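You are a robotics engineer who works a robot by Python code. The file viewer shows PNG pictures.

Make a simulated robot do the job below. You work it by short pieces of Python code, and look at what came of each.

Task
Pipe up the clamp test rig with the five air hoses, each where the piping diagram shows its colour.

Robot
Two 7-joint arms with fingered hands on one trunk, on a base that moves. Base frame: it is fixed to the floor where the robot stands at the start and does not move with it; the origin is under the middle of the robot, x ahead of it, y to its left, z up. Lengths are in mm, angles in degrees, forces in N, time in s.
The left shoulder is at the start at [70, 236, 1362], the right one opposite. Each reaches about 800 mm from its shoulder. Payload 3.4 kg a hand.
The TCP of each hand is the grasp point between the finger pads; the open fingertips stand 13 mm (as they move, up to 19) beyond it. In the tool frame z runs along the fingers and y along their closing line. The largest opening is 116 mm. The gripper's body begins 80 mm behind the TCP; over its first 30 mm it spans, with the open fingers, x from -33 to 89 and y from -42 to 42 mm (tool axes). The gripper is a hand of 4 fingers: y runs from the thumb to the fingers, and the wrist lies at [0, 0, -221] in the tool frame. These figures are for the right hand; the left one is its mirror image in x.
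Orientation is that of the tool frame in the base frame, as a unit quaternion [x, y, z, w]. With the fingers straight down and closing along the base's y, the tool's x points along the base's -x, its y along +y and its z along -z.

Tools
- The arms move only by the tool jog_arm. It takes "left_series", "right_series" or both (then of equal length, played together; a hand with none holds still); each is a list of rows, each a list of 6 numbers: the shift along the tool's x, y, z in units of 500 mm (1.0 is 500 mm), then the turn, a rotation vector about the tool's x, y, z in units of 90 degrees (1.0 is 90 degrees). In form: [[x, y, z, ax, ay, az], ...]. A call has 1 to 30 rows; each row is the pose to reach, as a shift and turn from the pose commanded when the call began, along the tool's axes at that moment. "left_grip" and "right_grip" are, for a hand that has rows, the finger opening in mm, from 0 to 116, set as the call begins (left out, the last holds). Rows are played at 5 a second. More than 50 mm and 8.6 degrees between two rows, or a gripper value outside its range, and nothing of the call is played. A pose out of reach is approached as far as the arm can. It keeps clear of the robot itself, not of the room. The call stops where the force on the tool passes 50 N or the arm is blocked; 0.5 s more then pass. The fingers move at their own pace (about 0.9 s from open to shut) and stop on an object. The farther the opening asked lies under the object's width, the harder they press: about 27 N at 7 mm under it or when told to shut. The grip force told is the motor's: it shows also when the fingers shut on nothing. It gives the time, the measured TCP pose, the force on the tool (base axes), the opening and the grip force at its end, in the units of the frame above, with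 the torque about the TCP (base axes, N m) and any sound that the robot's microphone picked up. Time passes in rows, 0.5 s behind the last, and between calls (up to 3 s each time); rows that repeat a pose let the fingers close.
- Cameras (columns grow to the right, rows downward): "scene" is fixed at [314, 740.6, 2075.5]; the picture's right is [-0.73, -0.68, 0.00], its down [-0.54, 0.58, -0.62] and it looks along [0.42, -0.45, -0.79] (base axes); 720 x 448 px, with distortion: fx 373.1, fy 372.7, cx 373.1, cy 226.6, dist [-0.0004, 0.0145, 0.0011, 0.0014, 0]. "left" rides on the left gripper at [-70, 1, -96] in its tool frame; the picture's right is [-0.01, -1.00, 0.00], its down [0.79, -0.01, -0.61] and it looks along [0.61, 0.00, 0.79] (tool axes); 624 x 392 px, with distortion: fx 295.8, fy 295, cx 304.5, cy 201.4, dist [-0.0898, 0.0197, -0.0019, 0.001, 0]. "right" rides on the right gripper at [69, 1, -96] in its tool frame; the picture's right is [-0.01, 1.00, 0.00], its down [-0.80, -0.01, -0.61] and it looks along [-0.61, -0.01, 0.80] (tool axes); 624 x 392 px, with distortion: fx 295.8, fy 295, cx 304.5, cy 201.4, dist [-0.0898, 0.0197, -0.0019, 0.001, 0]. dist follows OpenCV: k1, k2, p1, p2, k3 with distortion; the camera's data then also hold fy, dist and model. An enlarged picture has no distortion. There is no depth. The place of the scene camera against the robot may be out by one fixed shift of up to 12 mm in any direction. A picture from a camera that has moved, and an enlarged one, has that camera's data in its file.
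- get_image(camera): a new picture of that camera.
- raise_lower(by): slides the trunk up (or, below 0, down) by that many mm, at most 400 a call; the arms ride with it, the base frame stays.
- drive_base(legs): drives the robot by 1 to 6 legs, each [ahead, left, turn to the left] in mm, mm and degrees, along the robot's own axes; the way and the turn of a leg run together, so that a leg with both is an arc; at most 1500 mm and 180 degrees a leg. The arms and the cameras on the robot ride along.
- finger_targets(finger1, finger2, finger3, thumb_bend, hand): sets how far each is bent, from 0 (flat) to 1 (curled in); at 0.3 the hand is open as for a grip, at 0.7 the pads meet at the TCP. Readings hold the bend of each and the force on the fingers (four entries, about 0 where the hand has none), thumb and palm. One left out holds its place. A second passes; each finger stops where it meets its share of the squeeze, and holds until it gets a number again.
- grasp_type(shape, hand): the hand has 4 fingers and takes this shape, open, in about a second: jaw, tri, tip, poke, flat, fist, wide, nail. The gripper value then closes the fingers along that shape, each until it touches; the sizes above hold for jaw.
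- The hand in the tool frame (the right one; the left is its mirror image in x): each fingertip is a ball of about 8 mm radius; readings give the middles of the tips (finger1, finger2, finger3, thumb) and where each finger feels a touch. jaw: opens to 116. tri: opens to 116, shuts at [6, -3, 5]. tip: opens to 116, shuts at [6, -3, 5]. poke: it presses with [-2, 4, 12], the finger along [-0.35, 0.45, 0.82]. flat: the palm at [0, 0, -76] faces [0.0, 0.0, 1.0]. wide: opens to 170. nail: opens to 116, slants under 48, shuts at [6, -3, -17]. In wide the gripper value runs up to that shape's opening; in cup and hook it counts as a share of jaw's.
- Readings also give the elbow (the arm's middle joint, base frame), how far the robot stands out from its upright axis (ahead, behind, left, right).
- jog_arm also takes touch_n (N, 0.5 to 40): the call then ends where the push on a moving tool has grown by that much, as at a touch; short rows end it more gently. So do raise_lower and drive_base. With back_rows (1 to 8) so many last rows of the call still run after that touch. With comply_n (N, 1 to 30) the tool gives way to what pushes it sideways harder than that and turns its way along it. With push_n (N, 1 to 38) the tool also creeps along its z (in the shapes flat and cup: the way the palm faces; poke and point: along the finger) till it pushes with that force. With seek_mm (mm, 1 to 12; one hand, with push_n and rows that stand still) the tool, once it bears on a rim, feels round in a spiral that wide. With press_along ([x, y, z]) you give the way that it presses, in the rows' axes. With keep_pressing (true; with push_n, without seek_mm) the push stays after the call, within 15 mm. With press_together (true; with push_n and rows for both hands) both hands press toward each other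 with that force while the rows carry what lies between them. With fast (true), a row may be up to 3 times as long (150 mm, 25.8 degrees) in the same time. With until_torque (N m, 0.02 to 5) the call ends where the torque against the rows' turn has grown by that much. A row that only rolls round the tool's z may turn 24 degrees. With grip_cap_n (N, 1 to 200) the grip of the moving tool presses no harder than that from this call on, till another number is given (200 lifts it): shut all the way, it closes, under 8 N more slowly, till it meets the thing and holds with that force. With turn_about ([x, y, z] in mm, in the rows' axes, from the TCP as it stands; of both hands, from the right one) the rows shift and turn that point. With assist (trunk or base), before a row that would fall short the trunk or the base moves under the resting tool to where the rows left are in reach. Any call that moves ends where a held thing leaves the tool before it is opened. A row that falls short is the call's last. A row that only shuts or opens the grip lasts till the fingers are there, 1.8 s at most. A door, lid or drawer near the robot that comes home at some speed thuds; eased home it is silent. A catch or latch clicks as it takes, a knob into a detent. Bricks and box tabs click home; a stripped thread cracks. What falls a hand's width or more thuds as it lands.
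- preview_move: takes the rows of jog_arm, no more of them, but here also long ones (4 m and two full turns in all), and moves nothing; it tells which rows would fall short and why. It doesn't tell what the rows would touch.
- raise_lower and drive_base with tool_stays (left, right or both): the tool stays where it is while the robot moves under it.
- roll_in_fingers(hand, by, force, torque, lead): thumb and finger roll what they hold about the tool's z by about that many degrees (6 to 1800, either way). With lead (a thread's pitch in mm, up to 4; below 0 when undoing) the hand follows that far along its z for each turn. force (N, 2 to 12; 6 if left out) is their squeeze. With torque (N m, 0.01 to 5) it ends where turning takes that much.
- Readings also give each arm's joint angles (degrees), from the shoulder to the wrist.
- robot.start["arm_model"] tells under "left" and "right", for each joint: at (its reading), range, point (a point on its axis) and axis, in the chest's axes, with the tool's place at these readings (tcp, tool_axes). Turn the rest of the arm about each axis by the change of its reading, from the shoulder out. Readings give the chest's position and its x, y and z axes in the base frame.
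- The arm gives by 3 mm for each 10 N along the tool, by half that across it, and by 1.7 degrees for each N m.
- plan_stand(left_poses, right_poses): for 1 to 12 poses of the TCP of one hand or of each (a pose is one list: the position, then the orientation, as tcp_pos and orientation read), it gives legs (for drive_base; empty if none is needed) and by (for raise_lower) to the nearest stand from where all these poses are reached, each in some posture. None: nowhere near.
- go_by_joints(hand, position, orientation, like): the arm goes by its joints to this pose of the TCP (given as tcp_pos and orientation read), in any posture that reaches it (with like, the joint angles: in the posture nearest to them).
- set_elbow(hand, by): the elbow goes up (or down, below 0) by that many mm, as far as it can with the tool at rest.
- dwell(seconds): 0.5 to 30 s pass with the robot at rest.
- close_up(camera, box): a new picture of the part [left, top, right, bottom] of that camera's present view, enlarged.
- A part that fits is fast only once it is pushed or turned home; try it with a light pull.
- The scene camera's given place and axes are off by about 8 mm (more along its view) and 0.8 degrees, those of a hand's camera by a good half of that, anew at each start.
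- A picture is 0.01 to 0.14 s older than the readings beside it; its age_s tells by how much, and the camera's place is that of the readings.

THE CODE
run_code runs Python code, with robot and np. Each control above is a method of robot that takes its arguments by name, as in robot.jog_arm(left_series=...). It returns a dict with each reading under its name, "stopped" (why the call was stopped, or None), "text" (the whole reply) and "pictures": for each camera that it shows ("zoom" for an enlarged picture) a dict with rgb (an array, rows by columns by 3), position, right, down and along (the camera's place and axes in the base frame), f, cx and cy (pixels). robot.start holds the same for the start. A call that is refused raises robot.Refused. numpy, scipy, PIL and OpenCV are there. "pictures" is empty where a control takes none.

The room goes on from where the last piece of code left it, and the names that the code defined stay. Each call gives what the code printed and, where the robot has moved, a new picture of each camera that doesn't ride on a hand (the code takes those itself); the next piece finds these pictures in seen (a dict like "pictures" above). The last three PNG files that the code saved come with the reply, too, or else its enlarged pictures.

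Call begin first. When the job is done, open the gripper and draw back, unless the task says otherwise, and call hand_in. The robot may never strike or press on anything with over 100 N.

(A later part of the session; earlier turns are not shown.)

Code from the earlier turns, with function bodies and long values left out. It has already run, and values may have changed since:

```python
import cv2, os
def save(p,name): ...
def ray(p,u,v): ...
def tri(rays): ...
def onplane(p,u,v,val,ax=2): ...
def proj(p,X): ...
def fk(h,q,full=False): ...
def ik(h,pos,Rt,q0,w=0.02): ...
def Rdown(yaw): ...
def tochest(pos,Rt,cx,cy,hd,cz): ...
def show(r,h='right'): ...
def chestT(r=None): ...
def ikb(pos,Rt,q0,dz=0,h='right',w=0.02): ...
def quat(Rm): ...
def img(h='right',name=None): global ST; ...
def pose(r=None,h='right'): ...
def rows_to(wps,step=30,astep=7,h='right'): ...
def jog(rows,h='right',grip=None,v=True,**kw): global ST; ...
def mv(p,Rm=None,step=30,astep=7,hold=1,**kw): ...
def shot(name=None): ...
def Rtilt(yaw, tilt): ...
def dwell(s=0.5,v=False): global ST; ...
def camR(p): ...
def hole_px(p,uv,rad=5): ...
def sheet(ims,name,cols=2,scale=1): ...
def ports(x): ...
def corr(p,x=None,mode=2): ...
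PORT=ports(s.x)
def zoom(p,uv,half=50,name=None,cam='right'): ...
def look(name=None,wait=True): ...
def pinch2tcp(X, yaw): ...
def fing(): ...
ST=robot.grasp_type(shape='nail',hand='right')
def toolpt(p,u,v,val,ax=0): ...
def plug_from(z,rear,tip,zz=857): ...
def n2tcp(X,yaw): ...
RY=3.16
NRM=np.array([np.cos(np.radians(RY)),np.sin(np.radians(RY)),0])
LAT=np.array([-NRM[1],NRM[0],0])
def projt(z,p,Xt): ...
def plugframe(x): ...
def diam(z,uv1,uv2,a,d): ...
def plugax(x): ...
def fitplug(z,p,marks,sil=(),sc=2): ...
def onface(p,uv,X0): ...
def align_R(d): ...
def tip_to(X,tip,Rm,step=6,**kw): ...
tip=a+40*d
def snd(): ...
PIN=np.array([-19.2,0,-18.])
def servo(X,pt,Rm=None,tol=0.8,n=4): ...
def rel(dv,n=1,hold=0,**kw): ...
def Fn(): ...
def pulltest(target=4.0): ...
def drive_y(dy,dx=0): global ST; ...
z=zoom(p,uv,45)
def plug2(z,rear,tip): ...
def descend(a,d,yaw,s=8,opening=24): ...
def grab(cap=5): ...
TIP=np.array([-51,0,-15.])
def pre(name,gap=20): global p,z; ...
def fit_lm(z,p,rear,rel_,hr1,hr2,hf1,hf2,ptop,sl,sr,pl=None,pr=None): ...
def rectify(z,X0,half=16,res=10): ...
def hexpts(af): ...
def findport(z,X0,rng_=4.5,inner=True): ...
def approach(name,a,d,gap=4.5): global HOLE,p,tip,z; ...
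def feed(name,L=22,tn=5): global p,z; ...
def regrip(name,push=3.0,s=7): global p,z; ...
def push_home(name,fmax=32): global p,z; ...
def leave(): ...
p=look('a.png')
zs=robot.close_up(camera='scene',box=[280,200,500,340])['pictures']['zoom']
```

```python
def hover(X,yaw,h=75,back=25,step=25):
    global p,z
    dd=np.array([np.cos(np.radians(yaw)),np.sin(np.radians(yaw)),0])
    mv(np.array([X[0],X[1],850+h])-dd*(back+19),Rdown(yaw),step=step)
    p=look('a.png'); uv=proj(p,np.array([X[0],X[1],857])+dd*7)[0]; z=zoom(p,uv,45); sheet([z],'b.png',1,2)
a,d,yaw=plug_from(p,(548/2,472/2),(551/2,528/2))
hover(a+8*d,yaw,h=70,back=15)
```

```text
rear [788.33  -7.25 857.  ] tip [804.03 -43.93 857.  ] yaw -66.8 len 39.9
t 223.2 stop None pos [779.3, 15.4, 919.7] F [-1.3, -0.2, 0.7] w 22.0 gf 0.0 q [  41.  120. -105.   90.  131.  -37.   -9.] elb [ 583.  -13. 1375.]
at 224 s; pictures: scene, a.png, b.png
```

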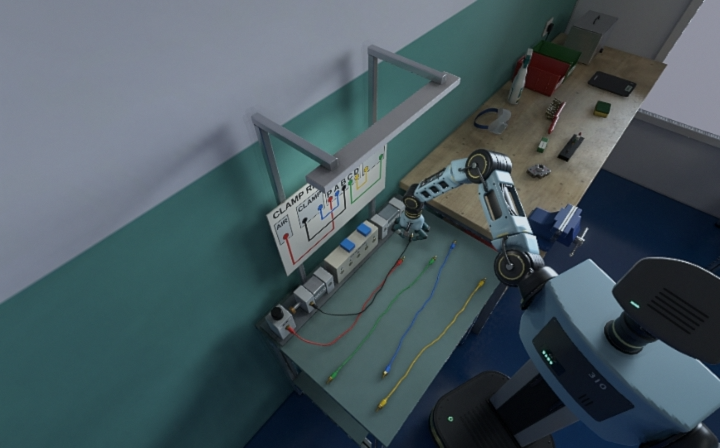

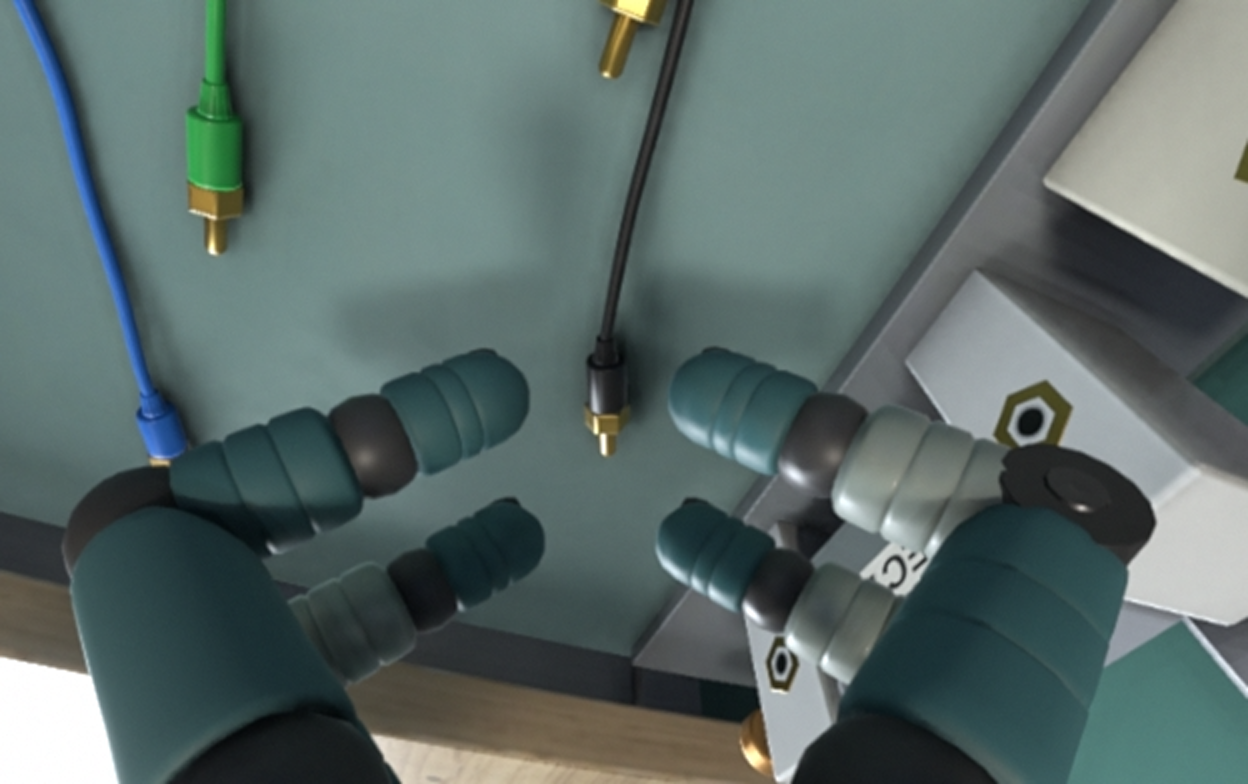

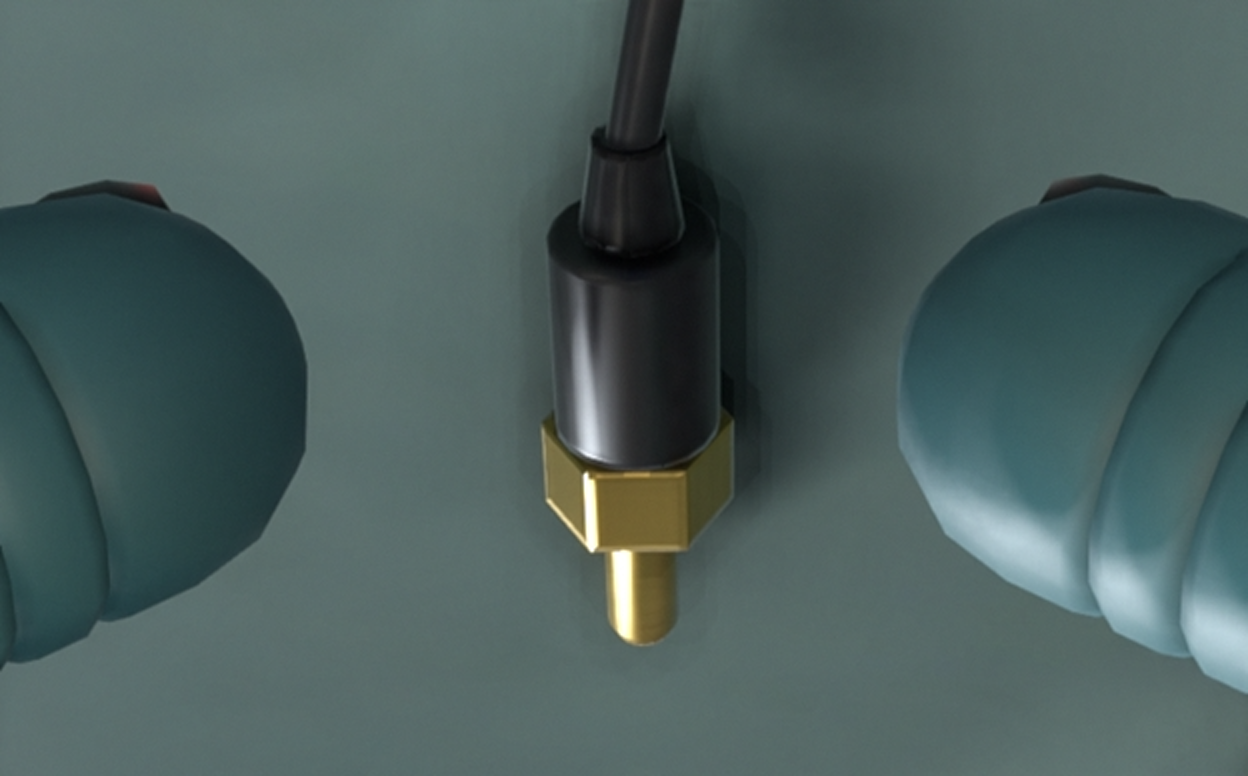

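```python
def descend(a,d,yaw,s=8,opening=23):
    G=a+d*s; Rm=Rdown(yaw)
    P,_=pose()
    mv(n2tcp([G[0],G[1],max(900,min(P[2]+17,935))],yaw),Rm,step=20,grip=opening,v=False)
    mv(n2tcp([G[0],G[1],868],yaw),Rm,step=6,touch_n=5)
    assert not ST['stopped']
    p=servo([G[0],G[1],866.5],np.array([-19.2,0,-17.]),tol=1.3,n=3)
    return p
a,d,yaw=plug2(z,(632,232),(642,624))
p=descend(a,d,yaw)
z0,z1=grab(); sheet([z0,z1],'a.png')
```

```text
rear [788.73  -7.62 857.  ] tip [804.69 -43.18 857.  ] yaw -65.8 len 39.0
t 227.8 stop None pos [784.4, 3.7, 850.7] F [-0.4, -0.6, -0.1] w 22.0 gf 0.1 q [  50.  109. -121.   78.  138.  -31.  -17.] elb [ 606.    4. 1320.]
 servo err n,lat,z [-0.1 -0.6 -2.3]
 servo err n,lat,z [-0.   0.6  0.8]
t 231.4 stop stopped in row 8 (right hand): the force on the tool changed by as much as was asked; the commanded pose now lies on the row's line, as far along as the tool got pos [783.7, 4.5, 841.3] F [-0.1, 0.5, 0.3] w 23.3 gf 0.1 q [  52.  107. -124.   77.  140.  -31.  -19.] elb [ 610.    5. 1314.]
t 234.3 stop None pos [784.2, 3.5, 840.6] F [-0.6, 0.4, 1.5] w 1.2 gf 4.6 q [  52.  107. -124.   76.  141.  -30.  -19.] elb [ 609.    5. 1314.]
tips [[18.4, 8.9, -17.7], [-18.7, 11.7, -17.8], [-18.6, -12.3, -18.6], [19.6, -5.3, -18.0]] ff [0.1, 4.0, 3.9, 0.0, 0.1, 0.0] bend [0.75, 0.73, 0.73, 0.56]
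t 235.4 stop None pos [782.9, 2.4, 864.6] F [0.9, 0.4, -1.1] w 1.0 gf 4.8 q [  48.  111. -118.   80.  136.  -32.  -16.] elb [ 601.   -2. 1330.]
tips [[18.4, 8.9, -17.7], [-18.7, 11.7, -17.8], [-18.6, -12.3, -18.6], [19.3, -5.2, -17.2]] ff [0.1, 3.8, 3.7, 0.1, 0.1, 0.1] bend [0.75, 0.73, 0.73, 0.56]
at 236 s; pictures: scene, a.png
```

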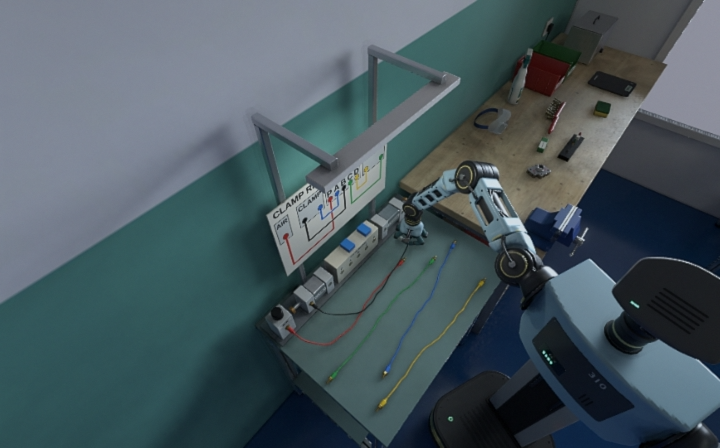

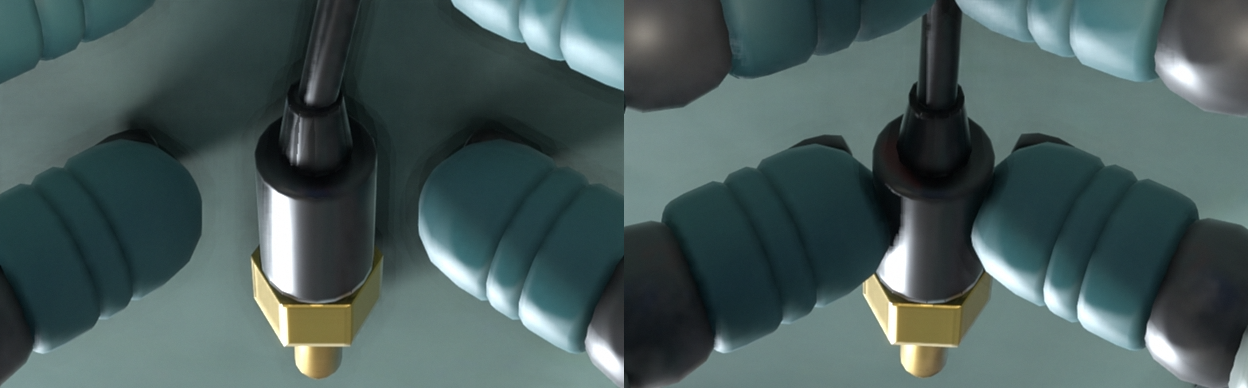

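```python
mv([760,20,900],Rdown(-55),step=14,astep=5)
mv([725,110,905],Rdown(-15),step=14,astep=5)
mv(PORT['B']-NRM*60-Rdown(RY)@TIP,Rdown(RY),step=14,astep=5); fing()
pre('B')
```

```text
t 237.1 stop None pos [760.1, 20.6, 900.2] F [0.1, 0.2, -0.6] w 1.0 gf 5.1 q [  42.  120. -108.   94.  126.  -32.  -15.] elb [ 585.  -15. 1367.]
t 239.4 stop None pos [725.7, 110.3, 904.2] F [-0.1, -0.6, -0.4] w 1.0 gf 4.6 q [ 37. 119. -96. 108. 106. -33. -27.] elb [ 589.   -2. 1378.]
t 241.5 stop None pos [754.5, 199.7, 898.5] F [0.2, 0.1, -0.5] w 1.0 gf 5.5 q [ 38. 107. -84. 100.  99. -44. -33.] elb [ 620.   28. 1333.]
tips [[18.4, 8.9, -17.7], [-18.7, 11.7, -17.8], [-18.6, -12.3, -18.6], [19.3, -5.2, -17.2]] ff [0.0, 3.6, 3.4, 0.1, 0.0, 0.0] bend [0.75, 0.73, 0.73, 0.56]
t 243.6 stop None pos [794.4, 202.6, 895.5] F [0.0, 0.3, 0.4] w 1.0 gf 5.1 q [ 39. 102. -83.  88. 104. -48. -41.] elb [ 628.   40. 1319.]
tips [[18.4, 8.9, -17.7], [-18.7, 11.7, -17.8], [-18.6, -12.3, -18.6], [19.3, -5.2, -17.2]] ff [0.0, 3.6, 3.4, 0.0, 0.0, 0.1] bend [0.75, 0.73, 0.73, 0.56]
port px [[611.43 666.49]] [[652.57 720.59]]
at 244 s; pictures: scene, a.png, b.png
```

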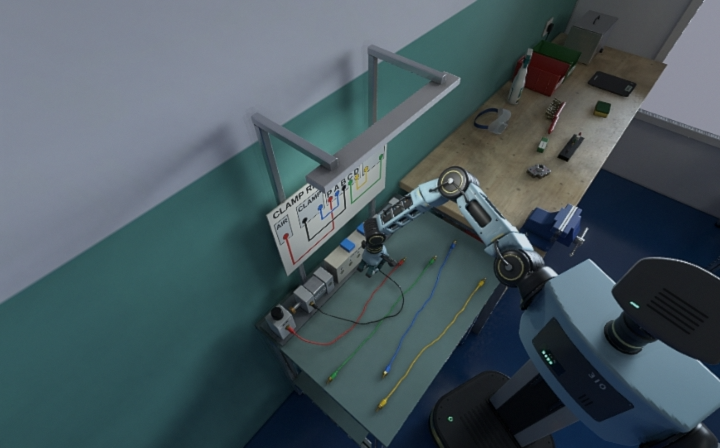

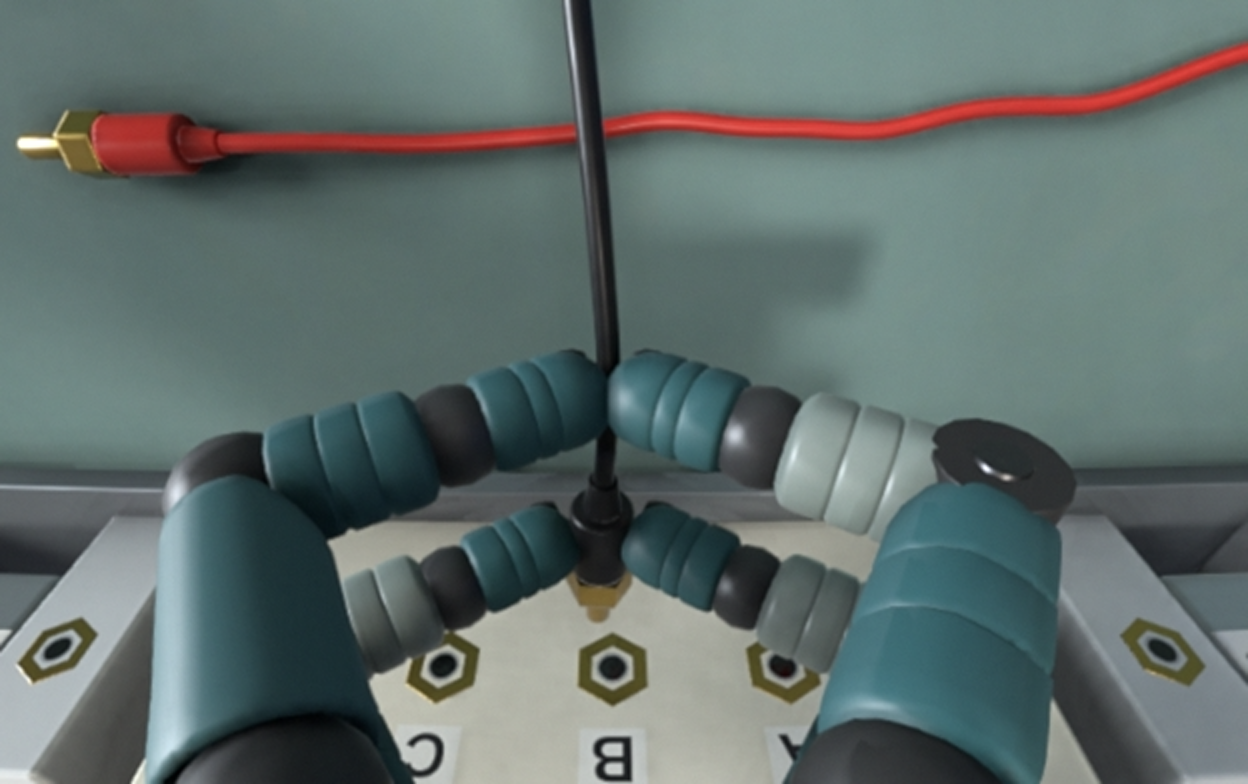

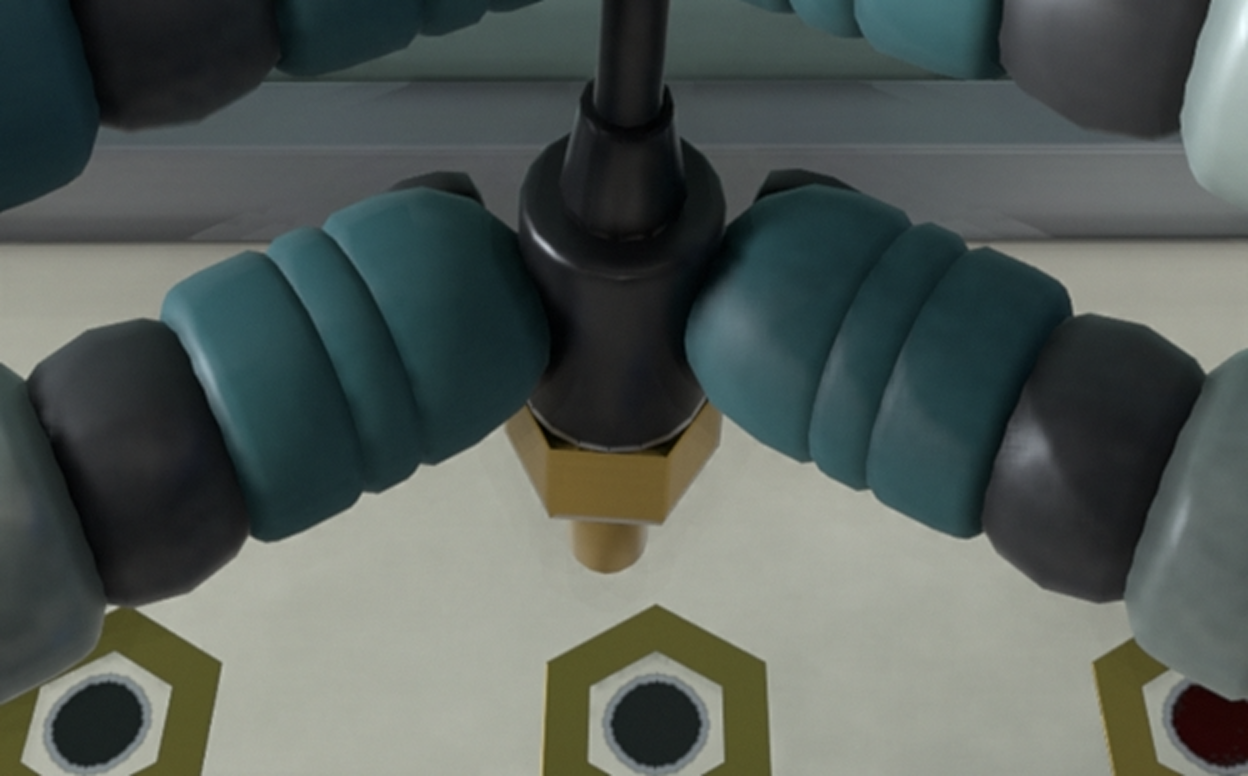

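```python
a,d=fit_lm(z,p,(622,192),(627,104),(549,447),(668,456),(550,516),(662,524),(607,573),(519,215),(725,215),(571,527),(648,527))
approach('B',a,d); os.replace('a.png','b.png')
dep=feed('B')
```

```text
rear [-12.31  -0.65 -13.72] dir [-1.   -0.04  0.03] yaw 2.1 pitch up -1.4 roll -3 tip [-52.27  -2.14 -12.71] res [ 0.2  0.4 -0.3  0.1  1.2 -0.  -1.1 -0.3  0.7 -0.4 -0.6 -0.4 -0.3  0.4 -0.3 -0.3 -1.5 -1.5 -0.1  0.8]
port off (np.float64(0.7), np.float64(0.9)) err n,lat,z [7.2 0.9 0.7]
port off (np.float64(0.3), np.float64(0.0)) err n,lat,z [ 6.8  0.  -0.2]
t 250.8 stop stopped in row 18 (right hand): the force on the tool changed by as much as was asked; the commanded pose now lies on the row's line, as far along as the tool got pos [820.5, 204.6, 898.1] F [-1.8, -0.2, 0.0] w 0.7 gf 5.5 q [ 40. 100. -82.  82. 105. -49. -48.] elb [ 631.   46. 1306.]
tips [[18.4, 8.9, -17.7], [-18.7, 11.7, -17.8], [-18.6, -12.3, -18.6], [19.3, -5.2, -17.2]] ff [0.0, 3.3, 2.7, 0.0, 0.0, 0.0] bend [0.75, 0.73, 0.73, 0.56]
depth 7.9 err lat,z [ 0.4 -0.3] F [-0.55, -0.54, 0.27]
at 251 s; pictures: scene, b.png, a.png
```

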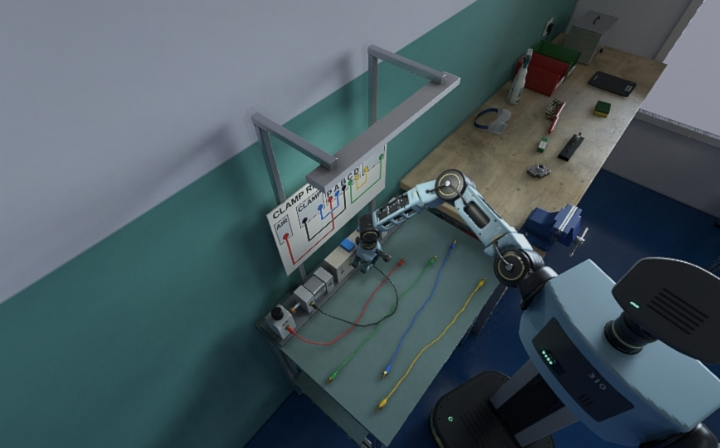

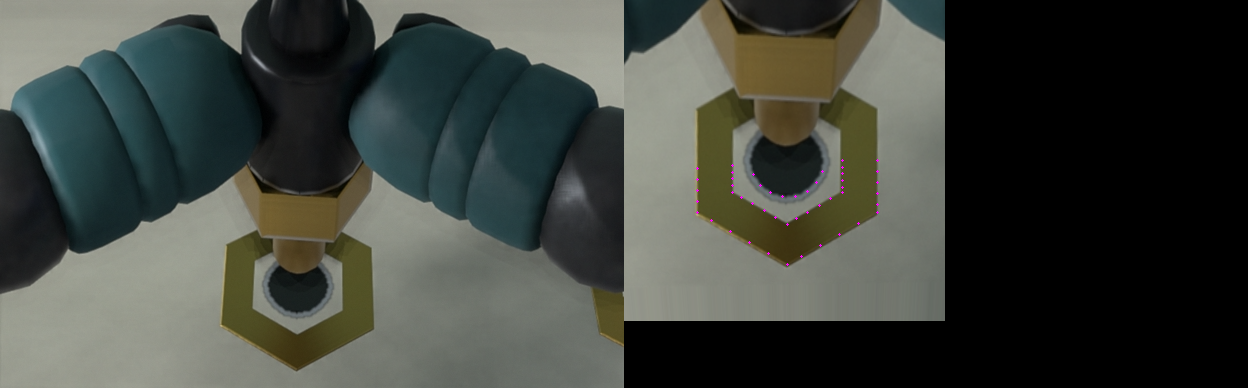

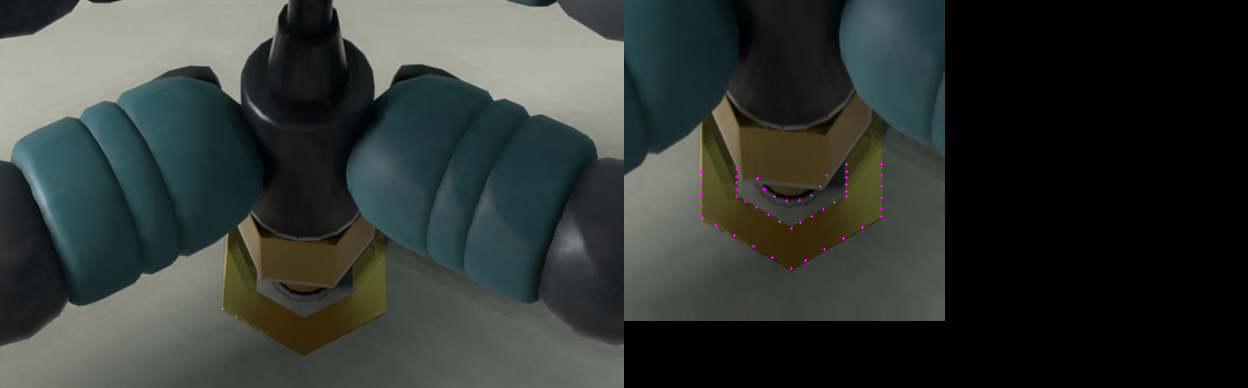

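```python
regrip('B')
```

```text
t 252.5 stop None pos [823.7, 206.2, 898.6] F [-4.8, -0.6, -0.3] w 0.7 gf 5.0 q [ 40.  99. -82.  81. 106. -50. -48.] elb [ 632.   49. 1307.]
Fn -4.2
depth 10.2
t 254.9 stop None pos [823.0, 205.4, 897.2] F [0.1, -0.8, -0.5] w 21.4 gf 0.1 q [ 40.  99. -82.  81. 106. -50. -48.] elb [ 632.   49. 1307.]
 servo err n,lat,z [-2.2  0.4 -0.6]
 servo err n,lat,z [ 0.2 -0.2 -0.1]
at 257 s; pictures: scene, a.png
```

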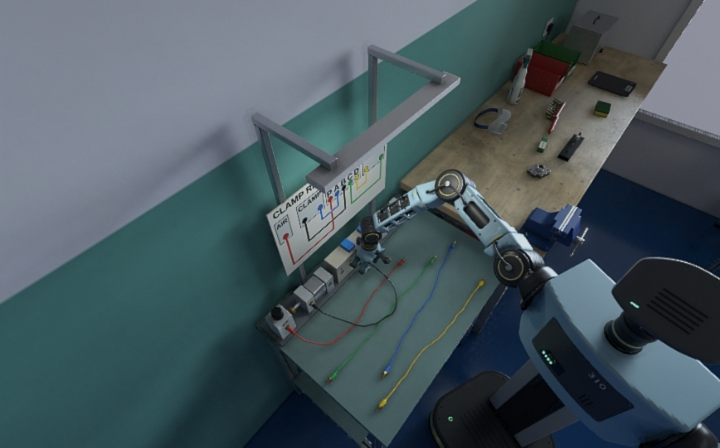

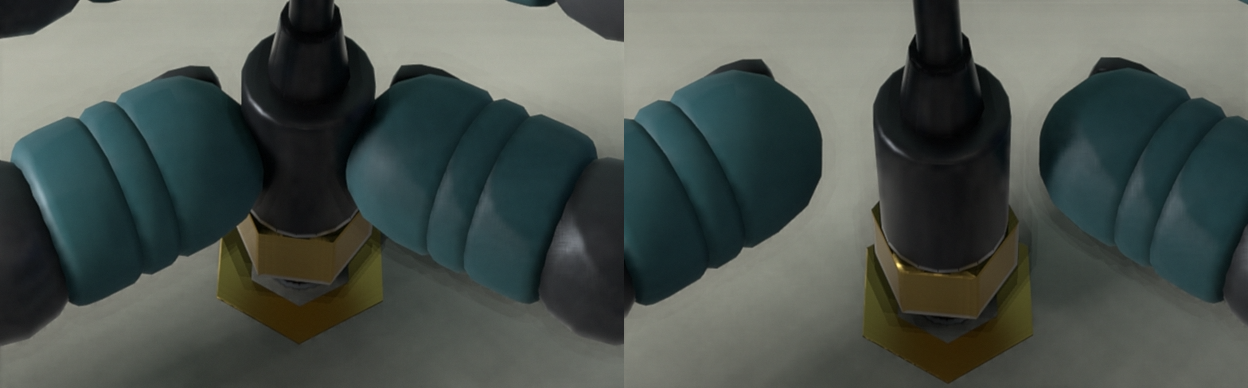

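```python
if push_home('B'): leave(); p=look('b.png')
```

```text
t 259.7 stop None pos [824.1, 204.9, 891.6] F [0.9, 0.1, -0.3] w 0.7 gf 27.1 q [ 39. 100. -82.  82. 104. -46. -44.] elb [ 633.   50. 1310.]
tips [[18.7, 4.7, -19.1], [-19.4, 11.8, -17.9], [-18.9, -9.9, -18.9], [19.8, -5.0, -19.0]] ff [0.0, 23.4, 22.9, 0.1, 0.0, 0.0] bend [0.77, 0.73, 0.74, 0.55]
0 [824.4, 204.9, 891.8] [-4.17, 0.4, 0.07] [23.7, 23.0]  
1 [824.1, 205.0, 893.2] [-7.02, 0.02, 0.45] [23.7, 23.0]  
2 [825.4, 205.1, 893.5] [-8.97, -0.47, 0.16] [23.8, 23.1]  
3 [825.7, 204.8, 892.8] [-12.16, -0.36, -0.2] [23.8, 23.2]  
4 [826.2, 204.9, 893.1] [-14.49, -0.89, 0.1] [23.9, 23.2]  
5 [830.7, 204.4, 893.5] [-10.98, -0.28, 0.09] [23.6, 22.8] snap 
6 [831.0, 204.5, 893.5] [-15.81, -1.31, -0.16] [23.6, 23.0]  
7 [831.2, 204.5, 893.5] [-18.77, -1.52, 0.16] [23.5, 22.9]  
8 [833.3, 205.2, 893.1] [-22.97, -1.81, -0.09] [23.4, 23.0]  
pull 3.3 at [831.1 205.3 894.4]
t 272.8 stop None pos [829.6, 204.4, 893.7] F [0.4, -0.1, -0.8] w 21.6 gf 0.1 q [ 39.  99. -82.  80. 105. -47. -45.] elb [ 630.   50. 1304.]
t 275.1 stop None pos [798.1, 203.8, 975.1] F [-1.0, 0.5, -0.3] w 21.5 gf 0.0 q [ 40. 113. -76.  98. 103. -54. -39.] elb [ 607.   15. 1359.]
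at 276 s; pictures: scene, a.png, b.png
```

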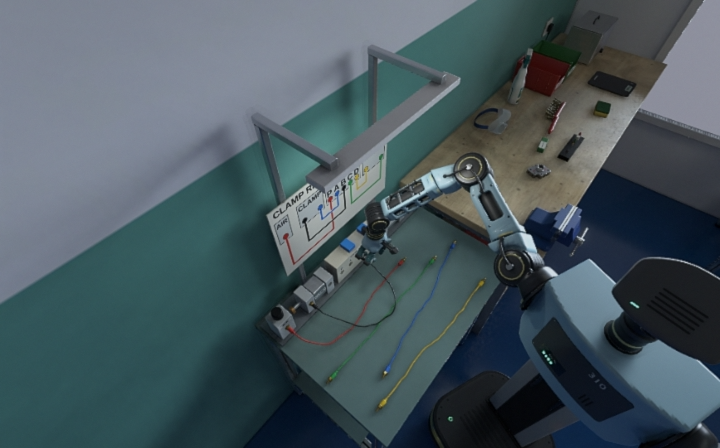

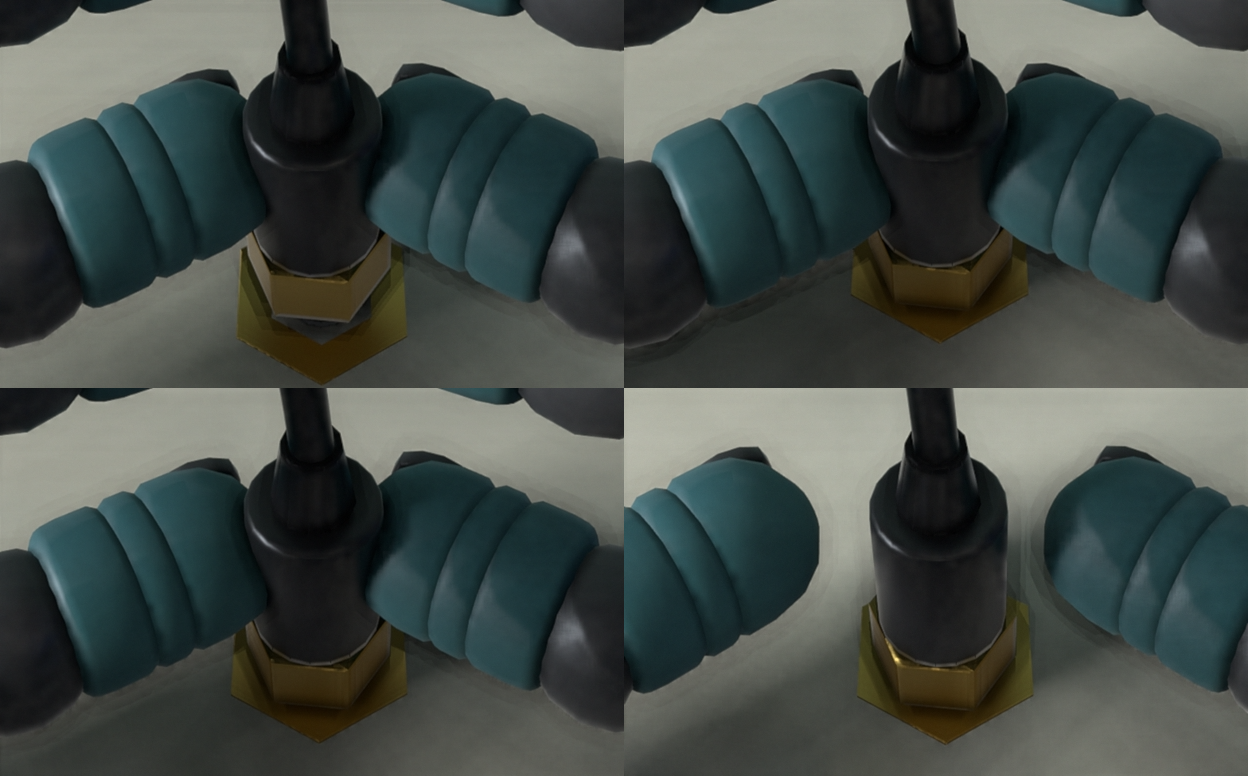

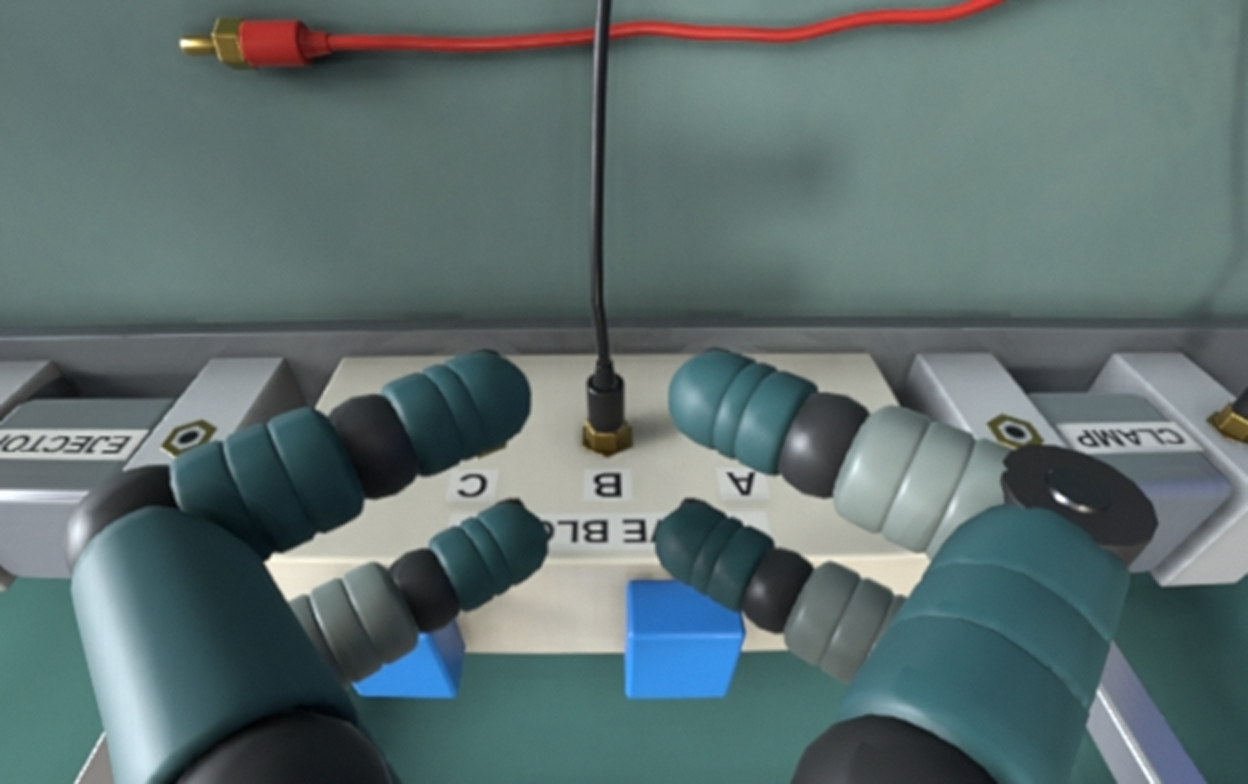

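```python
a,d,yaw=plug_from(p,(303/2,44/2),(182/2,45/2))
mv([760,150,985],Rdown(-45),step=30)
hover(a+8*d,yaw,h=85,back=15)
```

```text
rear [751.2 105.1 857. ] tip [751.71  64.98 857.  ] yaw -89.3 len 40.1
t 277.8 stop None pos [761.8, 149.6, 985.7] F [-0.3, 0.5, 0.5] w 21.5 gf 0.0 q [ 38. 124. -81. 106. 111. -50.   2.] elb [ 579.   -4. 1396.]
t 279.9 stop None pos [749.0, 130.2, 935.8] F [0.3, 0.3, 0.8] w 21.5 gf 0.1 q [ 31. 120. -86. 105. 113. -38.  44.] elb [ 594.    9. 1390.]
at 280 s; pictures: scene, a.png, b.png
```

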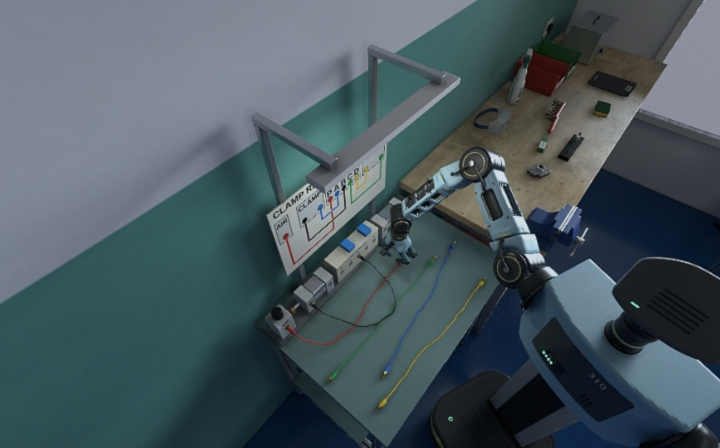

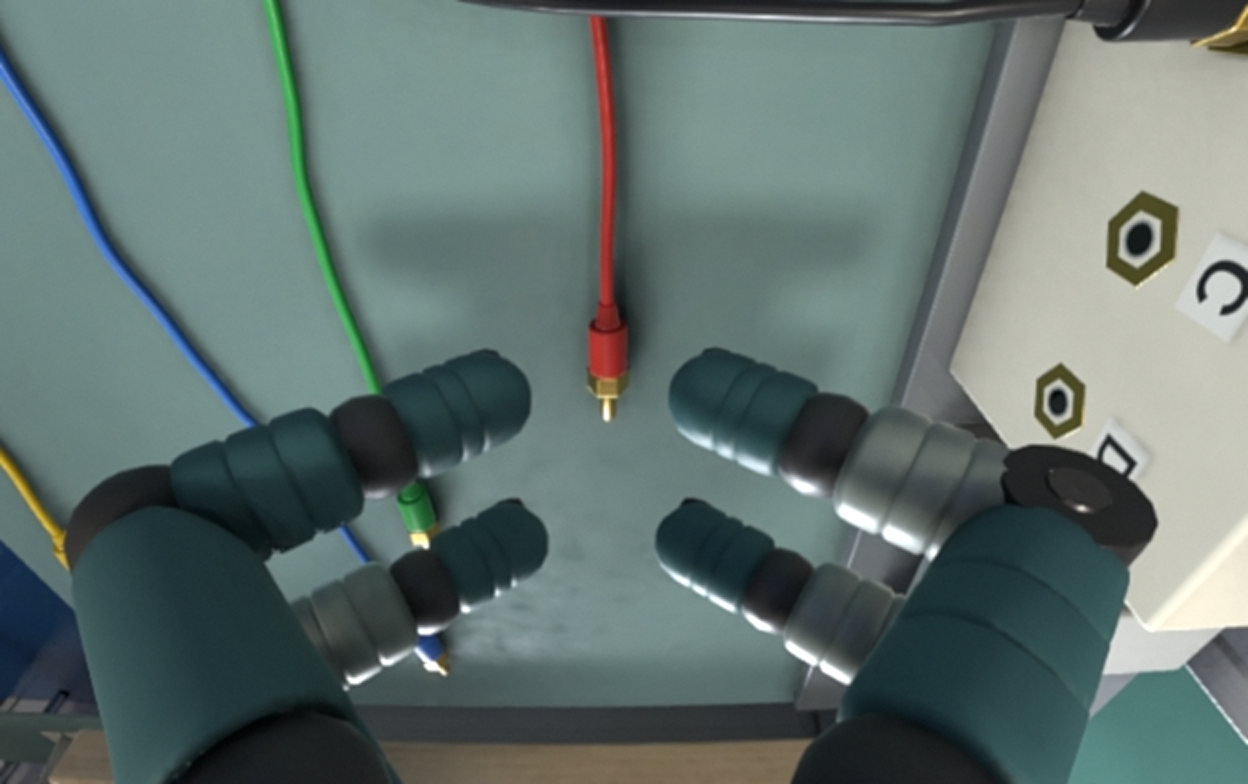

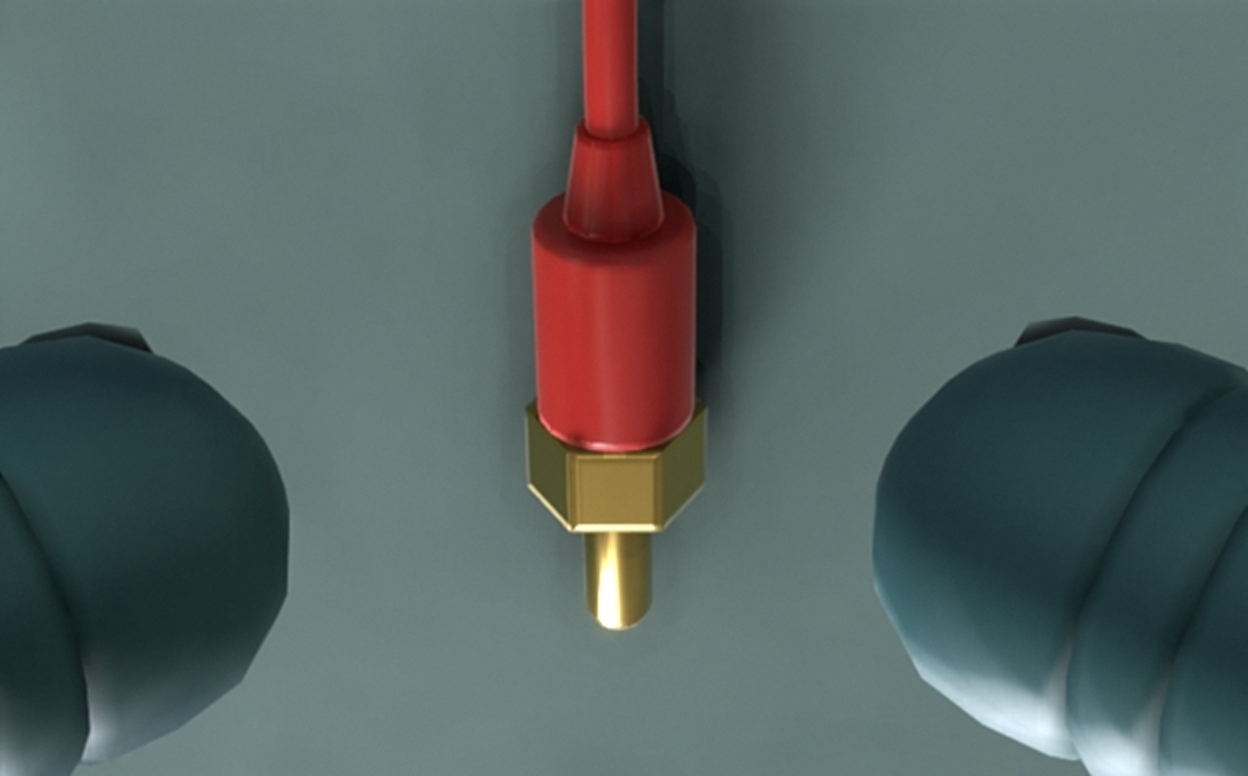

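```python
a,d,yaw=plug2(z,(614,222),(619,610))
p=descend(a,d,yaw)
z0,z1=grab(); sheet([z0,z1],'a.png')
W=[([660,125,875],Rdown(-105)),([570,180,878],Rdown(-120)),([535,250,885],Rdown(-120)),([545,290,930],Rdown(-80)),([620,290,945],Rdown(-30)),([720,290,920],Rdown(RY))]
print(robot.preview_move(right_series=rows_to(W,step=400,astep=90))['text'][-900:])
```

```text
rear [749.66 106.72 857.  ] tip [750.49  67.64 857.  ] yaw -88.8 len 39.1
t 284.6 stop None pos [750.5, 119.5, 851.1] F [-0.1, 0.4, 0.3] w 23.1 gf 0.0 q [ 29. 107. -94.  95. 112. -28.  43.] elb [ 622.   30. 1335.]
 servo err n,lat,z [-0.4 -0.5 -2.2]
 servo err n,lat,z [0.2 1.2 0.7]
 servo err n,lat,z [ 0.1 -0.5 -0.2]
t 289.4 stop stopped in row 7 (right hand): the force on the tool changed by as much as was asked; the commanded pose now lies on the row's line, as far along as the tool got pos [750.1, 118.7, 842.6] F [0.7, 0.3, 0.1] w 23.6 gf 0.1 q [ 29. 105. -94.  94. 112. -27.  43.] elb [ 624.   35. 1332.]
t 292.7 stop None pos [748.4, 118.2, 841.8] F [0.3, 0.9, 1.3] w 1.3 gf 4.5 q [ 29. 105. -94.  94. 112. -27.  43.] elb [ 622.   35. 1332.]
tips [[19.0, 9.0, -18.2], [-19.0, 12.3, -18.2], [-18.6, -11.8, -17.9], [18.4, -5.4, -18.6]] ff [0.0, 4.1, 4.2, 0.1, 0.0, 0.0] bend [0.75, 0.73, 0.73, 0.55]
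t 293.8 stop None pos [749.3, 120.5, 865.4] F [-0.5, 0.6, 0.1] w 1.4 gf 5.4 q [ 29. 109. -92.  97. 112. -29.  44.] elb [ 616.   26. 1345.]
tips [[19.0, 9.0, -18.2], [-19.0, 12.3, -18.2], [-18.6, -11.8, -17.9], [18.4, -5.4, -18.6]] ff [0.0, 3.9, 3.9, 0.1, 0.1, 0.0] bend [0.75, 0.73, 0.73, 0.55]
every row is in reach
right fingertips at the last pose, as now bent (base frame): [[701.0, 296.0, 937.0], [739.0, 302.0, 937.0], [740.0, 278.0, 937.0], [702.0, 282.0, 937.0]]
at 294 s; pictures: scene, a.png
```

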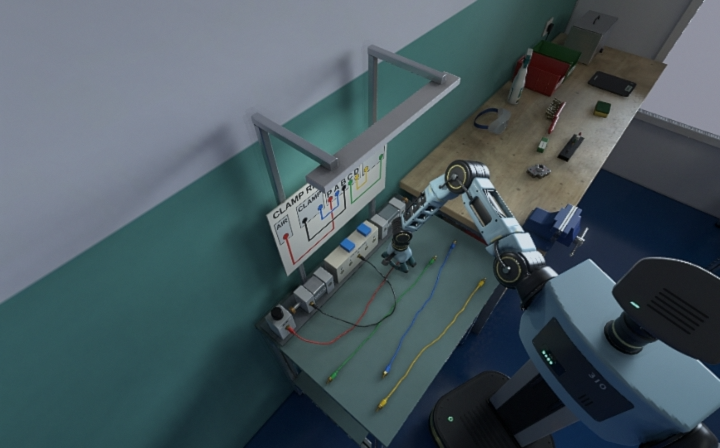

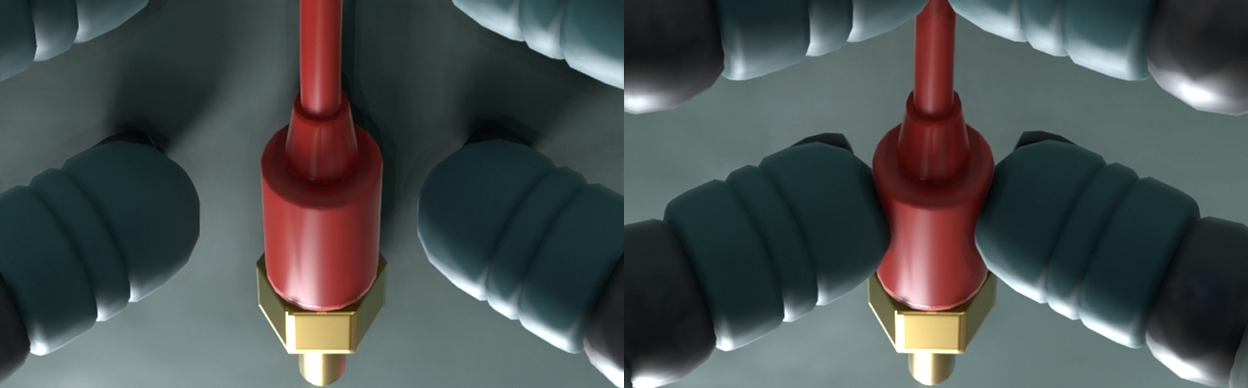

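```python
mv([660,125,868],Rdown(-105),step=12,astep=5)
mv([560,175,868],Rdown(-120),step=12,astep=5)
mv([510,225,868],Rdown(-125),step=12,astep=5); fing()
def sc(name='b.png',box=[280,200,520,410]):
    global zs
    zs=robot.close_up(camera='scene',box=box)['pictures']['zoom']; sheet([zs],name,1,1.6)
sc(); p=look('a.png')
```

```text
t 296.5 stop None pos [659.8, 125.0, 868.6] F [-0.4, -0.1, 0.5] w 1.4 gf 4.9 q [ 17. 115. -88. 118.  84. -19.  93.] elb [ 612.   33. 1377.]
t 299.6 stop None pos [559.7, 174.7, 866.2] F [0.9, 0.8, -0.4] w 1.4 gf 4.9 q [ 28. 110. -95. 135.  45. -35. 149.] elb [ 616.   26. 1349.]
t 301.4 stop None pos [510.1, 224.6, 867.5] F [-0.2, 0.4, 0.1] w 1.4 gf 5.2 q [ 32.  99. -92. 140.  42. -49. 164.] elb [ 631.   47. 1306.]
tips [[19.0, 9.0, -18.2], [-19.0, 12.3, -18.2], [-18.6, -11.8, -17.9], [18.4, -5.4, -18.6]] ff [0.0, 3.6, 3.4, 0.1, 0.0, 0.0] bend [0.75, 0.73, 0.73, 0.55]
at 302 s; pictures: scene, b.png, a.png
```

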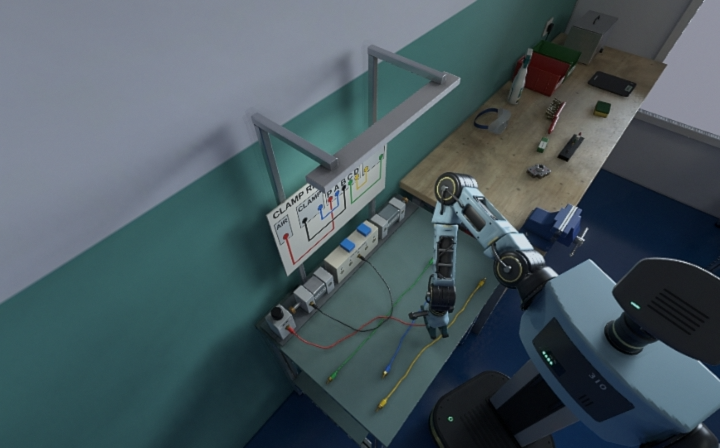

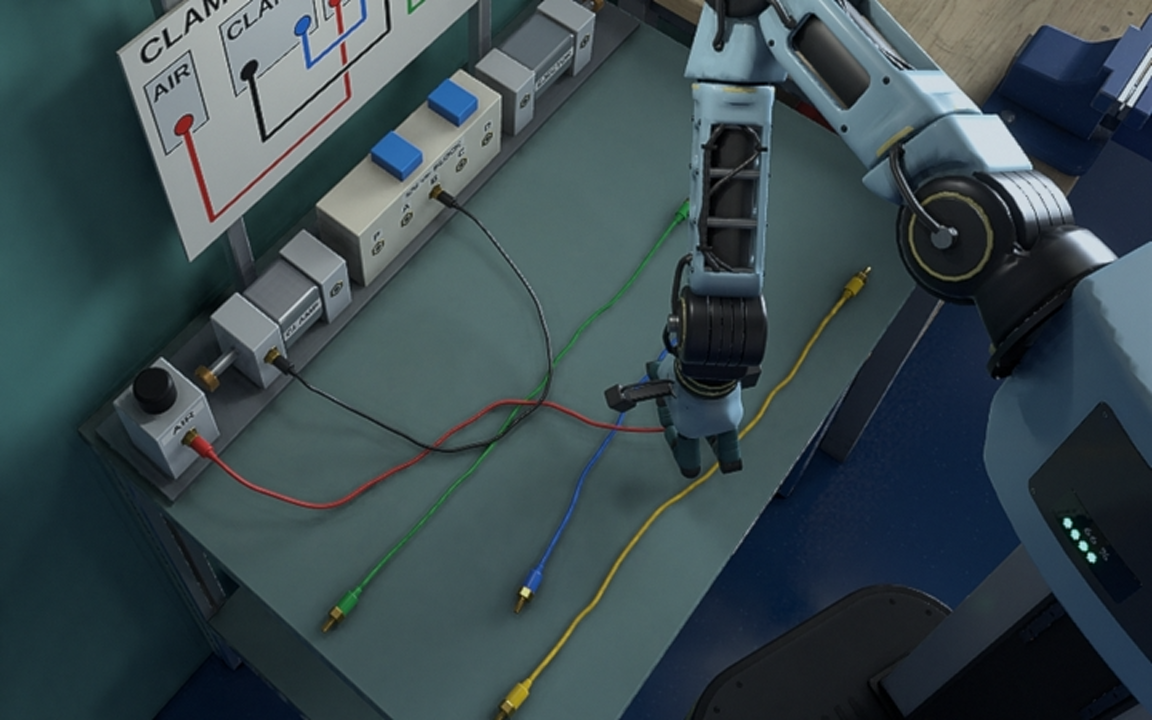

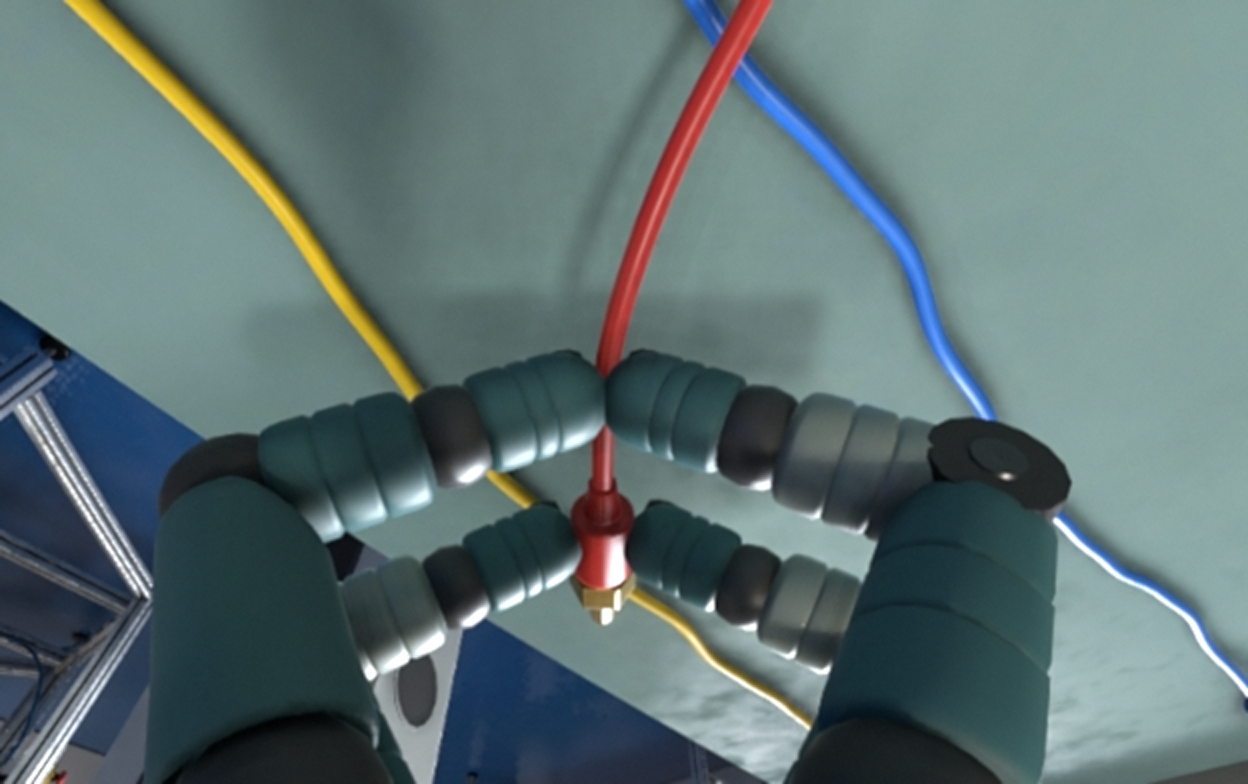

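```python
W=[([455,280,872],Rdown(-122)),([415,350,875],Rdown(-125))]
print(robot.preview_move(right_series=rows_to(W,step=400,astep=90))['text'][-500:])
for w in W: mv(*w,step=10,astep=5)
fing(); sc()
```

```text
every row is in reach
right fingertips at the last pose, as now bent (base frame): [[433.0, 362.0, 893.0], [415.0, 329.0, 892.0], [395.0, 342.0, 892.0], [422.0, 370.0, 893.0]]
t 304.0 stop None pos [456.4, 281.2, 871.0] F [-0.8, 0.1, -0.2] w 1.3 gf 5.2 q [ 35.  83. -88. 140.  42. -65. 171.] elb [ 640.   91. 1246.]
t 306.3 stop None pos [414.2, 351.3, 875.7] F [-0.6, 0.7, 0.6] w 1.3 gf 4.6 q [ 25.  64. -68. 134.  45. -80. 173.] elb [ 621.  135. 1166.]
tips [[19.0, 9.0, -18.2], [-19.0, 12.3, -18.2], [-18.6, -11.8, -17.9], [18.4, -5.4, -18.6]] ff [0.1, 3.3, 3.1, 0.0, 0.0, 0.0] bend [0.75, 0.73, 0.73, 0.55]
at 306 s; pictures: scene, b.png
```

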